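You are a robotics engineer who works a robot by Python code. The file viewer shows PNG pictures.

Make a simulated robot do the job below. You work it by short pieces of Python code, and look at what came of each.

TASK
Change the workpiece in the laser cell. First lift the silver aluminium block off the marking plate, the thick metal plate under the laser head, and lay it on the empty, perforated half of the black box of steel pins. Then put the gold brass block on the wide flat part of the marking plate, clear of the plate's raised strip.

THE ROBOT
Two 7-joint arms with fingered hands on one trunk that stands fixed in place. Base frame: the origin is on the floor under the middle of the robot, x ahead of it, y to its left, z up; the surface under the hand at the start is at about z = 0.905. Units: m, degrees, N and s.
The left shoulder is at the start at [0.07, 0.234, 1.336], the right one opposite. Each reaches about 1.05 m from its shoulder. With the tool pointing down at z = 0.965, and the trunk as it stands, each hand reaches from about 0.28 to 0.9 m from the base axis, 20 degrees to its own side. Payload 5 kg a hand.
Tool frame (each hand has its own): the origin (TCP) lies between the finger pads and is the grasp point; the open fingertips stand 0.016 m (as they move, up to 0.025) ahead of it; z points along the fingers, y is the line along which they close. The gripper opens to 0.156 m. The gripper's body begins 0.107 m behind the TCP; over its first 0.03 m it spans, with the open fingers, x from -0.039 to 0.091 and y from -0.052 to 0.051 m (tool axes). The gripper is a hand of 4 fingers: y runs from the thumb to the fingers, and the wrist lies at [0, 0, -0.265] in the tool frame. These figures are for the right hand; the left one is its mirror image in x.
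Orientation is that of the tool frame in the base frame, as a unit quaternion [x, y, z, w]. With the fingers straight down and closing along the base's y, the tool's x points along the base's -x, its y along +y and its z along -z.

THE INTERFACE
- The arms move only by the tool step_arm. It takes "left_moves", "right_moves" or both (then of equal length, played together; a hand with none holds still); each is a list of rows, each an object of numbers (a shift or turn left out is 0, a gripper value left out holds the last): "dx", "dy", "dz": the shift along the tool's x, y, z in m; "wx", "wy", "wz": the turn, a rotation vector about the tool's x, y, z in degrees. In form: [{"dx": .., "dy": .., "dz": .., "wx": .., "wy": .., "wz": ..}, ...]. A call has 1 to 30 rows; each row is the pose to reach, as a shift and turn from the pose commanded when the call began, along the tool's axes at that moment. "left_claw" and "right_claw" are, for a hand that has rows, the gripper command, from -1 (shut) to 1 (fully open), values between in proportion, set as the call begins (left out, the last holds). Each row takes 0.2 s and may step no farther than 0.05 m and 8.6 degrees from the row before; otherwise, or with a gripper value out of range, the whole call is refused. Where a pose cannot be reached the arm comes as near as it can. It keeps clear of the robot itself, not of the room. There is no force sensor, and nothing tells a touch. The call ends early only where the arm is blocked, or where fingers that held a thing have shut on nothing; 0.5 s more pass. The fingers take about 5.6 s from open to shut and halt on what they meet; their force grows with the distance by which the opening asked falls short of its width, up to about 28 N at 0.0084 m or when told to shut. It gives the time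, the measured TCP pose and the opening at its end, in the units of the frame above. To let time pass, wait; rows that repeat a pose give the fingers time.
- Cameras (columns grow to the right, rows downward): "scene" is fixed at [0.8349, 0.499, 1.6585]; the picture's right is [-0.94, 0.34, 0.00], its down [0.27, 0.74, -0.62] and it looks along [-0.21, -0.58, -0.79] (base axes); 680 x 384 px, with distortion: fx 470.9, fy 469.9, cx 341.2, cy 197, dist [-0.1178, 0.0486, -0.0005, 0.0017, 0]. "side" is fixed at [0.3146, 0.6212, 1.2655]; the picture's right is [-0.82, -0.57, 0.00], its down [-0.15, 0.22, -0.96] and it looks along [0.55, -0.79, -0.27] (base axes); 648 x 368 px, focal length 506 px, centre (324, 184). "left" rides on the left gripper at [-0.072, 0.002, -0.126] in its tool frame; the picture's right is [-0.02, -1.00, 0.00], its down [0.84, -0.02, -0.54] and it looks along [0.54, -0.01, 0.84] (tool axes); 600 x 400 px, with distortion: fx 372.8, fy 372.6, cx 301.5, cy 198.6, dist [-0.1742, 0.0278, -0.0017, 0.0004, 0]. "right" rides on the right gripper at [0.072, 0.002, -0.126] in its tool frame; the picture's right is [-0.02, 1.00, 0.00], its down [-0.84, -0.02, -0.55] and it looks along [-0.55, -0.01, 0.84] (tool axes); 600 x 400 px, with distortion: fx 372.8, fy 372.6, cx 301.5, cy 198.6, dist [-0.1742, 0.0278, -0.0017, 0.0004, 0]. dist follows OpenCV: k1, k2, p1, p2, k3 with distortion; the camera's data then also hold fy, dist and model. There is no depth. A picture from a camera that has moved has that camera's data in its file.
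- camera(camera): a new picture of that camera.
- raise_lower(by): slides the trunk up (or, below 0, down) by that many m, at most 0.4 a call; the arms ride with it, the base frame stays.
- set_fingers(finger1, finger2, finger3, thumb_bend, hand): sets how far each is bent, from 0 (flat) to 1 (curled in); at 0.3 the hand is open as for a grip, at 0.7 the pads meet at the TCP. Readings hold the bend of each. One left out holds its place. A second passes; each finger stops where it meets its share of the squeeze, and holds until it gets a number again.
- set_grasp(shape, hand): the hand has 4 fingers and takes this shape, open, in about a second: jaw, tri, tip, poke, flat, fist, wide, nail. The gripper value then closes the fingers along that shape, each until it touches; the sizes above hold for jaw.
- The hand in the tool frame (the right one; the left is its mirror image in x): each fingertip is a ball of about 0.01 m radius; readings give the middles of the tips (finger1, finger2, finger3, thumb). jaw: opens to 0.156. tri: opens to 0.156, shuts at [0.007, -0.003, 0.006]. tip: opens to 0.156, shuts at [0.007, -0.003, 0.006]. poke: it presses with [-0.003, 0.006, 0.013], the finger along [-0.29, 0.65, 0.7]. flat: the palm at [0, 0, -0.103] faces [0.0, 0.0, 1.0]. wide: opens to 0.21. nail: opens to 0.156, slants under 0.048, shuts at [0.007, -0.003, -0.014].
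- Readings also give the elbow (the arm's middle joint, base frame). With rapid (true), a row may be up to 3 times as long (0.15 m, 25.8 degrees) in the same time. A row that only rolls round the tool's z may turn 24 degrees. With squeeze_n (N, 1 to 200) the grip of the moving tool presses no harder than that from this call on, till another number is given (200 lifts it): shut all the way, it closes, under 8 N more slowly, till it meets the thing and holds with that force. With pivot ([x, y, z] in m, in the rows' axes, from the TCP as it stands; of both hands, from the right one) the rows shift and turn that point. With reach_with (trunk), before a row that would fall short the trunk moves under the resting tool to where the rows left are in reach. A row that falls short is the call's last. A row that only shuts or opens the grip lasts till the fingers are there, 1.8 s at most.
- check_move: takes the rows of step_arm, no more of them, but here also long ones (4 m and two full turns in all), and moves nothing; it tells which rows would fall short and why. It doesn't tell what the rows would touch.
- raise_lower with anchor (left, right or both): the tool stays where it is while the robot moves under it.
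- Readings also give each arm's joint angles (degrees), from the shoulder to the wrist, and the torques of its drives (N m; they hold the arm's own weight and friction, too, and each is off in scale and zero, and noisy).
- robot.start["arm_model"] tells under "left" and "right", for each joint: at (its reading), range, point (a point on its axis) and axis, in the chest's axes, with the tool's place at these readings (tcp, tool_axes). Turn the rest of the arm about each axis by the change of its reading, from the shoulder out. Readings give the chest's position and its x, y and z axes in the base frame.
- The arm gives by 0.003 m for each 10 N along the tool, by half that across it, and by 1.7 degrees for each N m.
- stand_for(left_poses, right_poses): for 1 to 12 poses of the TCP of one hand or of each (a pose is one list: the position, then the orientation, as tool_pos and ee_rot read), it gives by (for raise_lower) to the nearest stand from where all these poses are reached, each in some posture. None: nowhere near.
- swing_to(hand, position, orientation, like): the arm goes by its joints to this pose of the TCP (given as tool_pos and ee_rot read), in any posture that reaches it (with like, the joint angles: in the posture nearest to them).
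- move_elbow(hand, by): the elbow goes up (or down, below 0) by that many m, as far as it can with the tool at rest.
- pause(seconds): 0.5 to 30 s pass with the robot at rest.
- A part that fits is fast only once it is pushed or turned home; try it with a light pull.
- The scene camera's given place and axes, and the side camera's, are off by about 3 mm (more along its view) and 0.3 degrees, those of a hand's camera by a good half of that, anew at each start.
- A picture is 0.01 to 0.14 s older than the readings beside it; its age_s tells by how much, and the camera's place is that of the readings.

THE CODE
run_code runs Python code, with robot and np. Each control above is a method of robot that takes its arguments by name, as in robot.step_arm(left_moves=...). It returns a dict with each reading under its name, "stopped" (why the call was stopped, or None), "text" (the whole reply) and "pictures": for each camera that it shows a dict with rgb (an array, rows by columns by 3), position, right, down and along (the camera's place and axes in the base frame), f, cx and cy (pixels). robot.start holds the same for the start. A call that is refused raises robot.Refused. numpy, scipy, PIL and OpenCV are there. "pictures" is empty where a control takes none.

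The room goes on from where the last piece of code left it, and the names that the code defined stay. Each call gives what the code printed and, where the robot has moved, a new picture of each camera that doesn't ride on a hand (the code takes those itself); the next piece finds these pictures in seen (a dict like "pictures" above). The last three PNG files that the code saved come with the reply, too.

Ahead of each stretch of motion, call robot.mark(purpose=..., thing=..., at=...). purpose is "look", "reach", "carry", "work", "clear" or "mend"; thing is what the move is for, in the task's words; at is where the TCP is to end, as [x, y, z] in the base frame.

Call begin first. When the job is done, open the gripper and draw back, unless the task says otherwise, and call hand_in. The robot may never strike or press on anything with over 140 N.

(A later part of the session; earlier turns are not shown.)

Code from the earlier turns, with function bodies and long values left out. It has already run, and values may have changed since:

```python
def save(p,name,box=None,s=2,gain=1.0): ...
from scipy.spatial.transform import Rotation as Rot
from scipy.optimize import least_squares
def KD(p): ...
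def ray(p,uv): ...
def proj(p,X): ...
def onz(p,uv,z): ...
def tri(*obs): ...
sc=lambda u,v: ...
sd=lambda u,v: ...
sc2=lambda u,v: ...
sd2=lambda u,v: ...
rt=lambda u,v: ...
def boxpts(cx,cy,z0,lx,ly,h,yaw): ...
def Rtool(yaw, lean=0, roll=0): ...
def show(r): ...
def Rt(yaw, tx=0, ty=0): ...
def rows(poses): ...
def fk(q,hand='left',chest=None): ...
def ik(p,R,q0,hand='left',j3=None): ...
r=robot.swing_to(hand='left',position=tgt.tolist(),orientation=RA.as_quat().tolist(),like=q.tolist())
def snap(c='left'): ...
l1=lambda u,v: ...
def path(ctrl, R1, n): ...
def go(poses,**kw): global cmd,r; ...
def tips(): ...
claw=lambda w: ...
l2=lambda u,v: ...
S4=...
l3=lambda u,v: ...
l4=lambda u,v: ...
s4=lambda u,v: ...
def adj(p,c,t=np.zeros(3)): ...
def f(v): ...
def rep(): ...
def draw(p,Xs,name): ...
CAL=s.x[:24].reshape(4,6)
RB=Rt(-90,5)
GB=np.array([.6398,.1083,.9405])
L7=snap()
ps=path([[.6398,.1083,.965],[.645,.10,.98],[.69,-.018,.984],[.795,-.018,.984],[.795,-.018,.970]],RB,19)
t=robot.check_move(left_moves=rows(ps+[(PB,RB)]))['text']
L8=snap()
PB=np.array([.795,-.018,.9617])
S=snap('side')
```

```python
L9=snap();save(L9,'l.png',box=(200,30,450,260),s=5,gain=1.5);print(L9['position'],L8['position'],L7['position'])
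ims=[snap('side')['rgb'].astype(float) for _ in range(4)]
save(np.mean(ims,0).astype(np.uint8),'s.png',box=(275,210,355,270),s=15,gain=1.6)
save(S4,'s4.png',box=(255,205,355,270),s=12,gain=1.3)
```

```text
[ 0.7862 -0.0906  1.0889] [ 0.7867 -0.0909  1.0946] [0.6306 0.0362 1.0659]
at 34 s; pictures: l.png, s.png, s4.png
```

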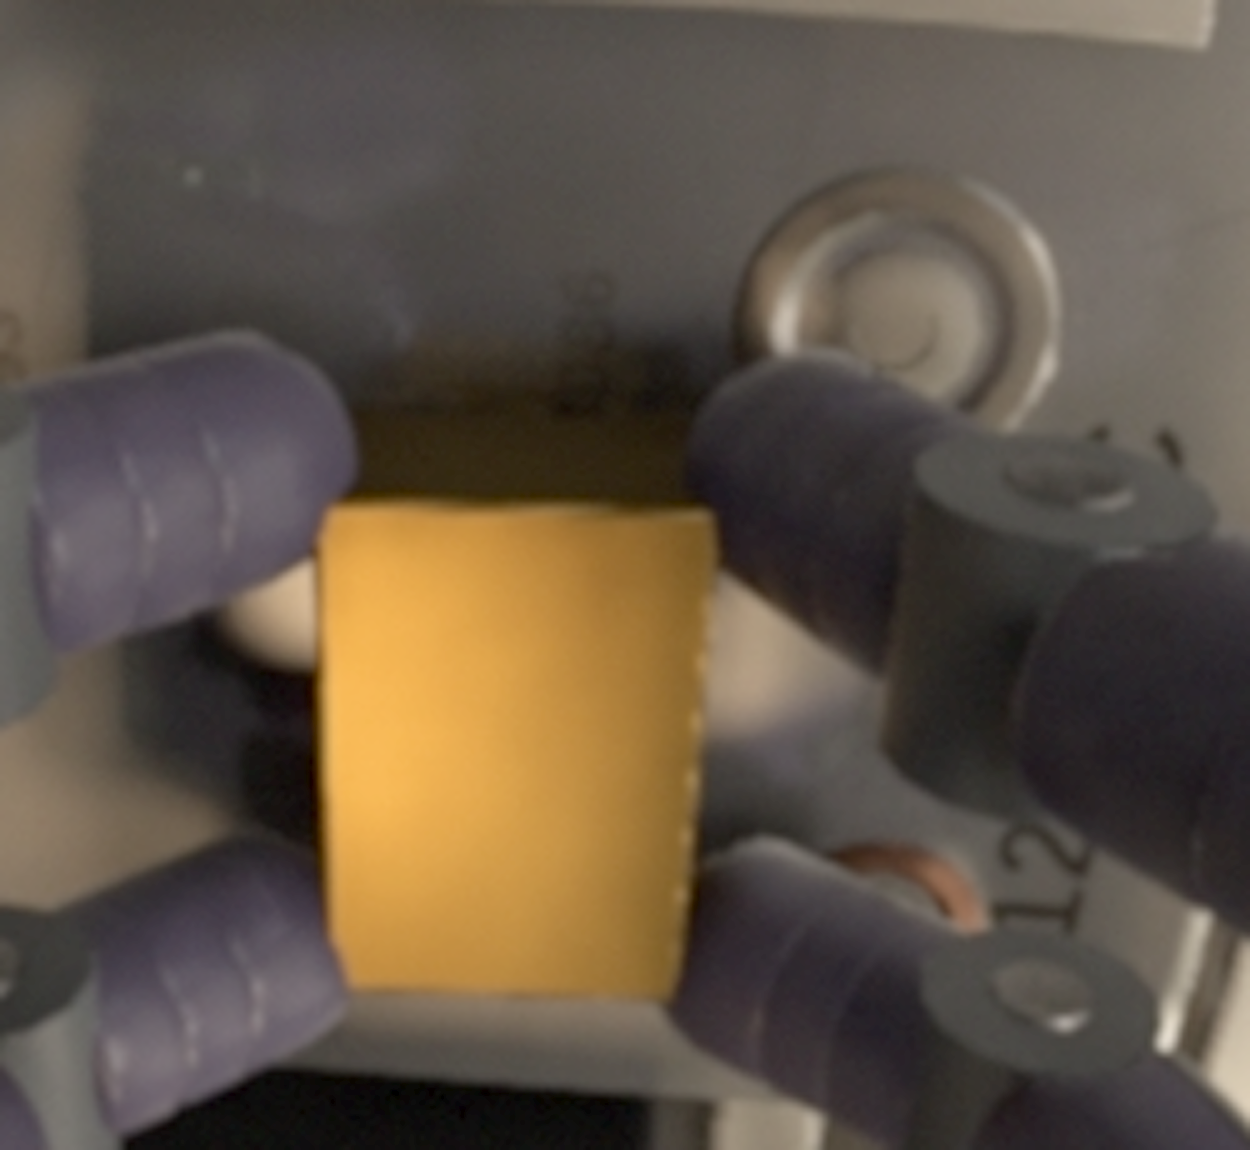

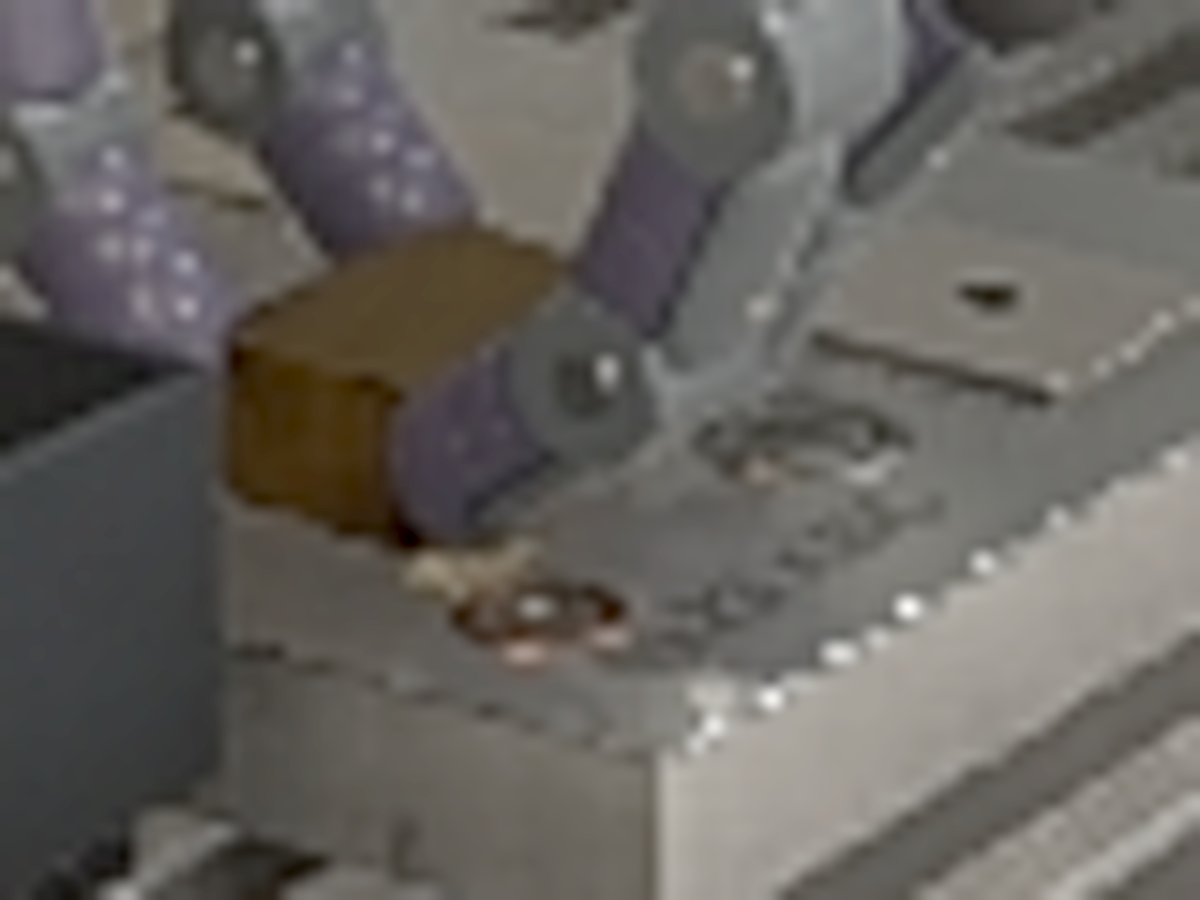

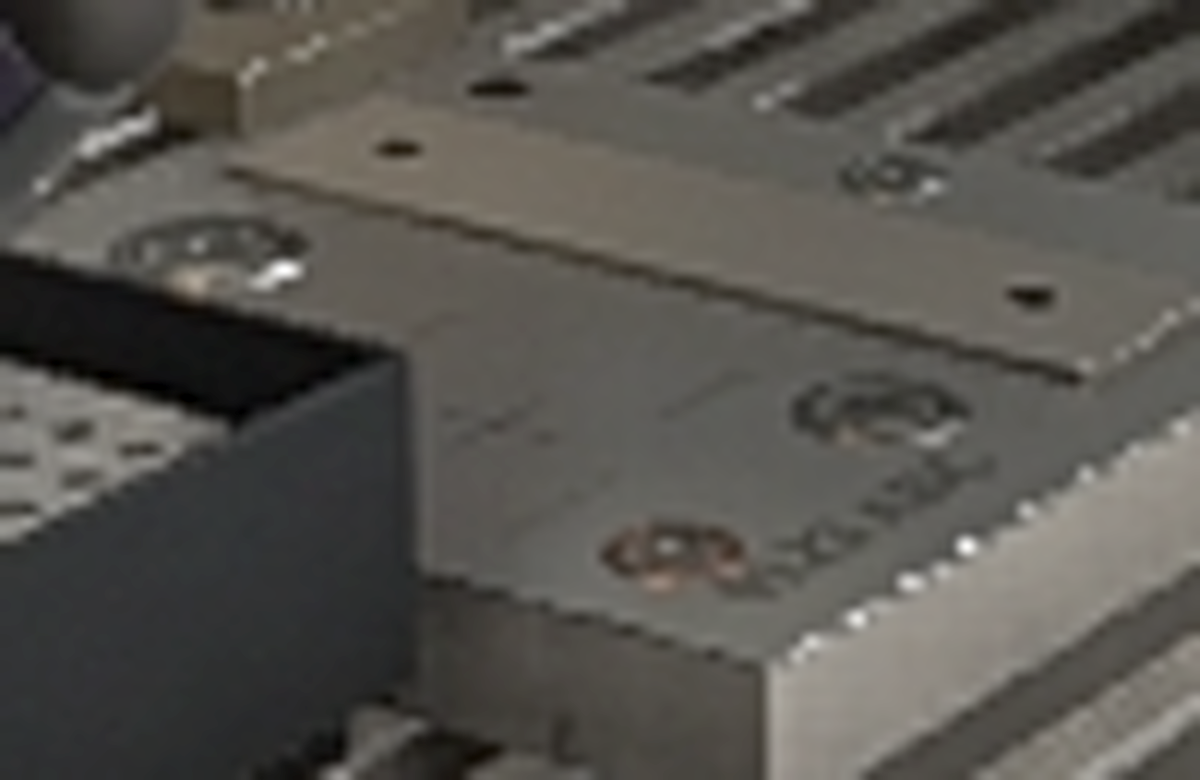

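```python
END=np.array([.56,.10,1.07])
robot.mark(purpose='clear',thing='gold brass block',at=END.tolist())
go([(PB+[0,0,.002],RB)],left_claw=claw(.042))
assert r['left_width']>.037
ps=path([[.792,-.018,.995],[.785,-.018,1.018],[.68,.02,1.03],END],RB,18)
t=robot.check_move(left_moves=rows(ps))['text'];print(t)
assert t.startswith('every')
go(ps,left_claw=1,squeeze_n=200)
SF=snap('side');CF=snap('scene')
save(SF,'s.png',box=(20,170,420,368),s=3,gain=1.4)
save(CF,'c.png',box=(160,150,340,330),s=6,gain=1.5)
```

```text
stopped: None
  clock 34.9
  left_tool_pos [0.7943, -0.0188, 0.9639]
  left_ee_rot [0.706, 0.707, 0.031, 0.03]
  left_width 0.0392
  left_bend [0.6, 0.6, 0.61, 0.6]
  left_fingertips [[-0.022, 0.0283, 0.0061], [0.0224, 0.0296, 0.0055], [0.0218, -0.0282, 0.0053], [-0.0214, -0.0278, 0.0056]]
  left_joint angles [95.2, 2.7, -107.5, 33.6, -75.3, 80.7, -150.4]
  left_joint torques [34.93, -0.14, 8.62, -3.62, 1.26, 0.15, -0.21]
  left_elbow [0.4217, 0.2185, 1.2592]
  right_tool_pos [0.4886, -0.2205, 1.0138]
  chest position [0.002, -0.001, 1.2352]
 cmd [ 0.795  -0.018   0.9637]
 tips [[ 0.8231 -0.0408  0.9602]
 [ 0.8242  0.0036  0.961 ]
 [ 0.7666  0.003   0.9562]
 [ 0.7671 -0.0402  0.9559]]
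every row is in reach
left fingertips at the last pose, as now bent (base frame): [[0.589, 0.078, 1.066], [0.59, 0.122, 1.066], [0.533, 0.122, 1.061], [0.533, 0.078, 1.061]]
stopped: None
  clock 39.0
  left_tool_pos [0.5612, 0.0997, 1.0698]
  left_ee_rot [0.706, 0.707, 0.032, 0.031]
  left_width 0.1551
  left_bend [0.3, 0.3, 0.3, 0.3]
  left_fingertips [[-0.022, 0.0877, 0.0057], [0.0208, 0.0878, 0.0062], [0.0221, -0.0873, 0.0058], [-0.0223, -0.0871, 0.0064]]
  left_joint angles [114.6, 45.5, -105.9, 102.1, -77.1, 85.6, -125.8]
  left_joint torques [23.99, -2.66, 13.47, -3.64, 1.26, 0.2, -0.2]
  left_elbow [0.3191, 0.4653, 1.3376]
  right_tool_pos [0.4888, -0.2205, 1.0138]
  chest position [0.0021, -0.001, 1.2354]
 cmd [0.56 0.1  1.07]
 tips [[0.6491 0.0778 1.0719]
 [0.6492 0.1206 1.0715]
 [0.4747 0.1217 1.0563]
 [0.475  0.0773 1.0556]]
at 39 s; pictures: scene, side, s.png, c.png
```

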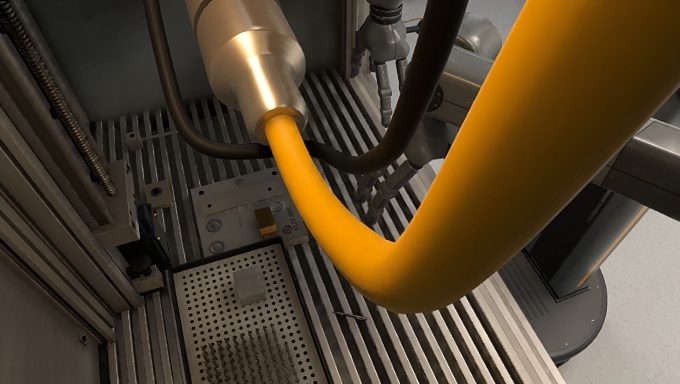

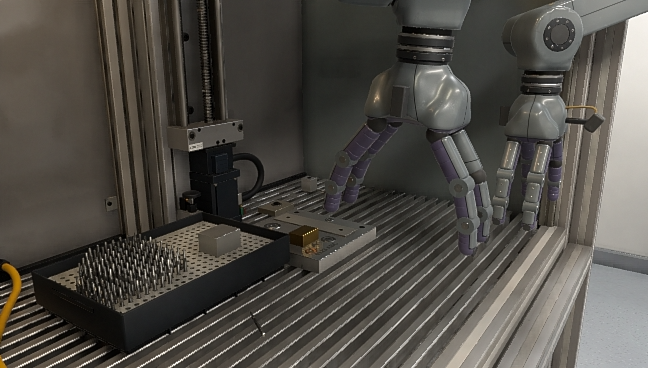

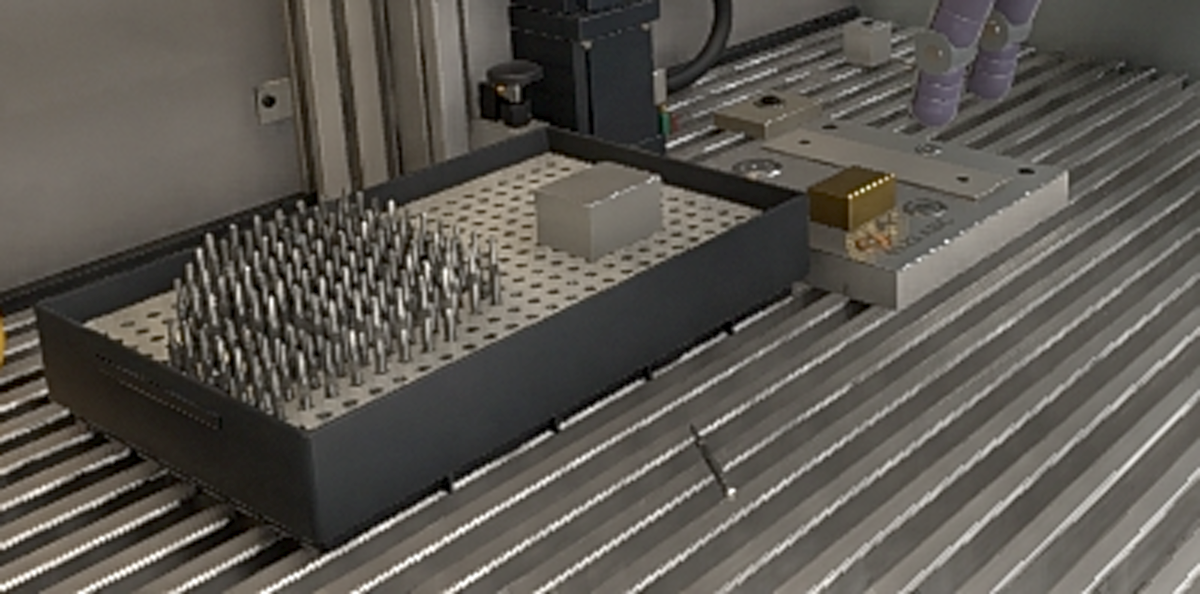

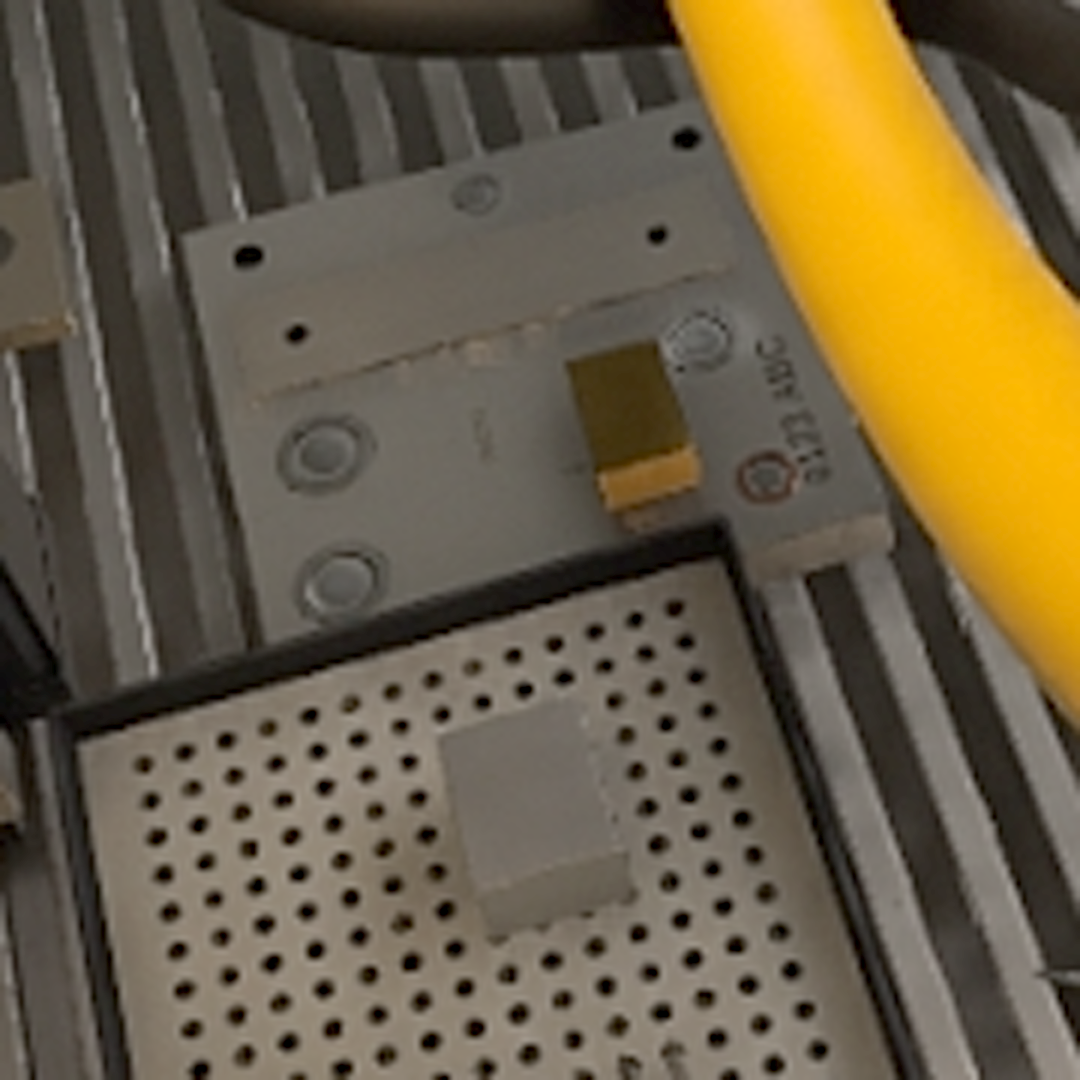

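```python
AC=adj(CF,CAL[0]);AS=adj(SF,CAL[1])
for a,b in [((694,446),(850,195)),((598,472),(809,186)),((657,341),(894,174)),((566,364),(853,166))]:
    print(tri((AC,(160+a[0]/6,150+a[1]/6)),(AS,(20+b[0]/3,170+b[1]/3))))
```

```text
(array([0.781 , 0.0048, 0.9651]), [0.0007, 0.0007])
(array([0.8106, 0.0032, 0.9635]), [0.0007, 0.0007])
(array([ 0.7816, -0.038 ,  0.964 ]), [0.0005, 0.0005])
(array([ 0.8107, -0.0391,  0.9629]), [0.0001, 0.0001])
at 39 s; pictures: none, as the robot has not moved
```

```python
a=np.mean([snap('side')['rgb'].astype(float) for _ in range(4)],0).astype(np.uint8)
b=np.mean([snap('scene')['rgb'].astype(float) for _ in range(4)],0).astype(np.uint8)
save(a,'s.png',box=(280,215,340,265),s=18,gain=1.5)
save(b,'c.png',box=(240,195,300,245),s=18,gain=1.6)
RF=snap('right');save(RF,'r.png',gain=1.4)
```

```text
at 39 s; pictures: s.png, c.png, r.png
```

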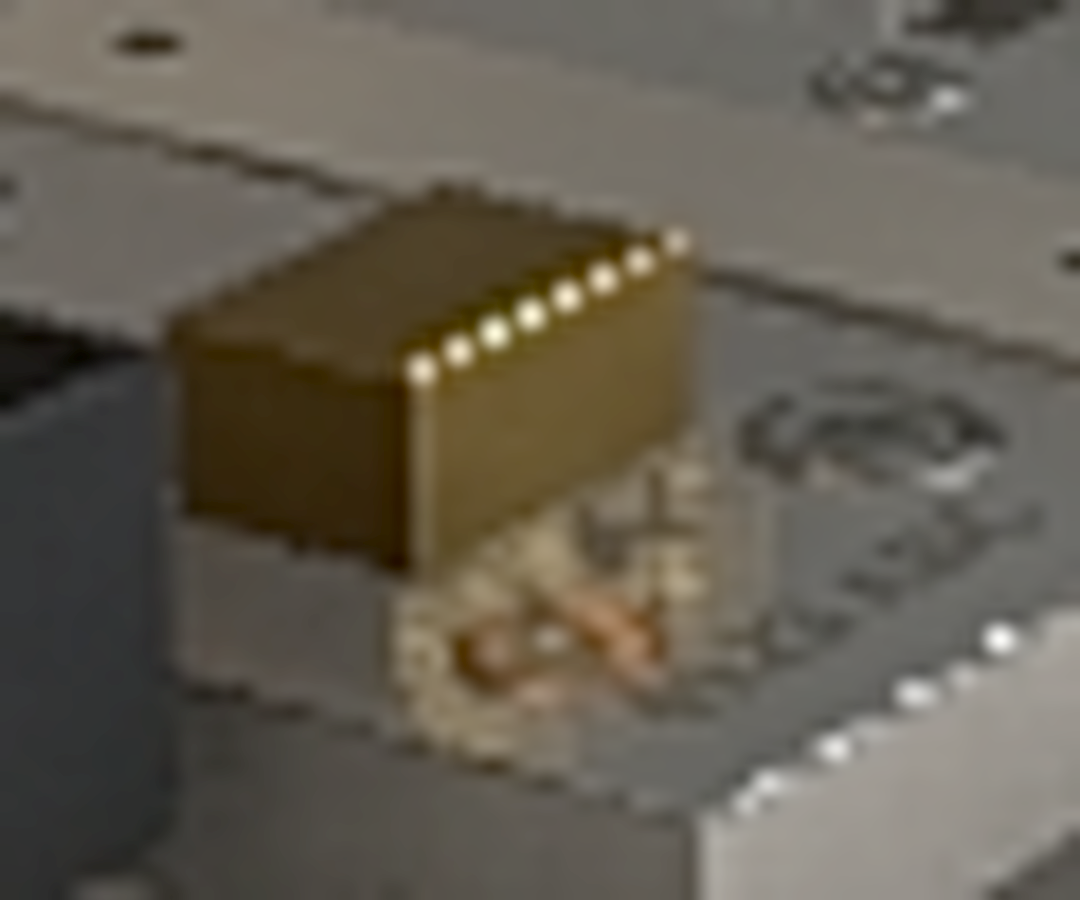

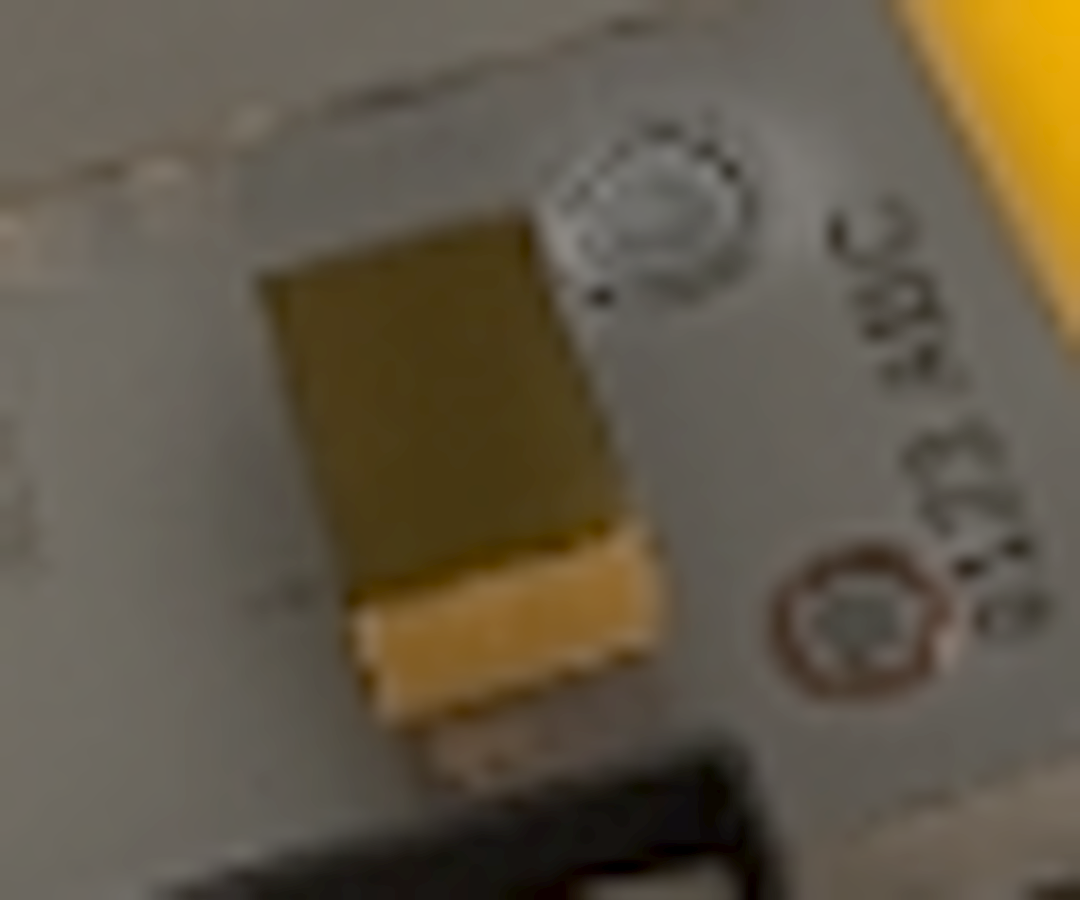

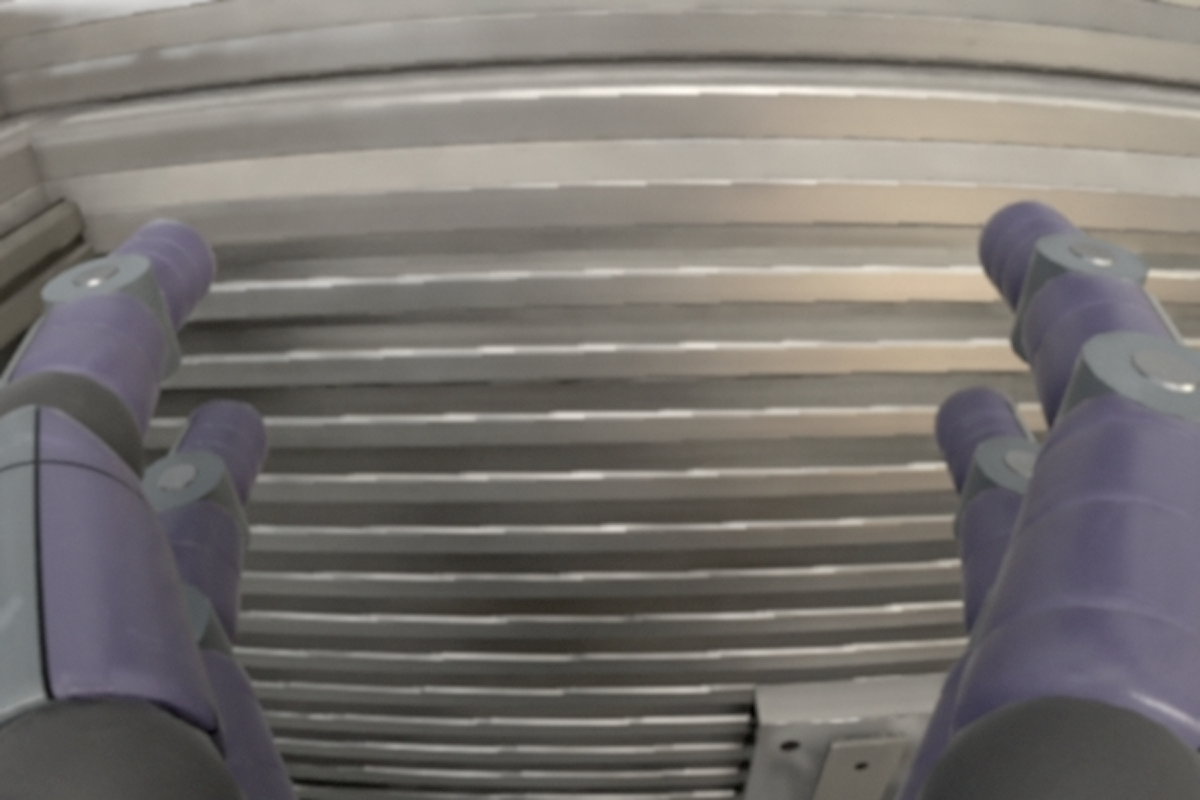

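```python
c_=lambda u,v:(AC,(240+u/18,195+v/18));s_=lambda u,v:(AS,(280+u/18,215+v/18))
ob=[((-1,1,1),s_(420,374)),((1,1,1),s_(172,322)),((-1,-1,1),s_(694,234)),((1,-1,1),s_(452,182)),((-1,1,0),s_(420,582)),((1,1,0),s_(180,518)),((-1,-1,0),s_(696,425)),
((-1,1,1),c_(642,520)),((1,1,1),c_(350,608)),((-1,-1,1),c_(530,203)),((1,-1,1),c_(255,277)),((-1,1,0),c_(665,640)),((1,1,0),c_(385,728))]
def f2(v):
    R=Rot.from_rotvec(v[3:6],degrees=True)
    return np.concatenate([proj(p,v[:3]+R.apply([i*v[6]/2,j*v[7]/2,k*v[8]]))[0]-uv for (i,j,k),(p,uv) in ob])
s2=least_squares(f2,[.795,-.018,.944,0,0,0,.028,.044,.018]);print(s2.x,np.abs(s2.fun).max())
```

```text
[ 0.7956 -0.0183  0.9433 -0.3571  1.4066 -0.2303  0.0291  0.0436  0.0199] 0.7128946564478156
at 39 s; pictures: none, as the robot has not moved
```

Request:
hand_in()

```text
Handed in.
```

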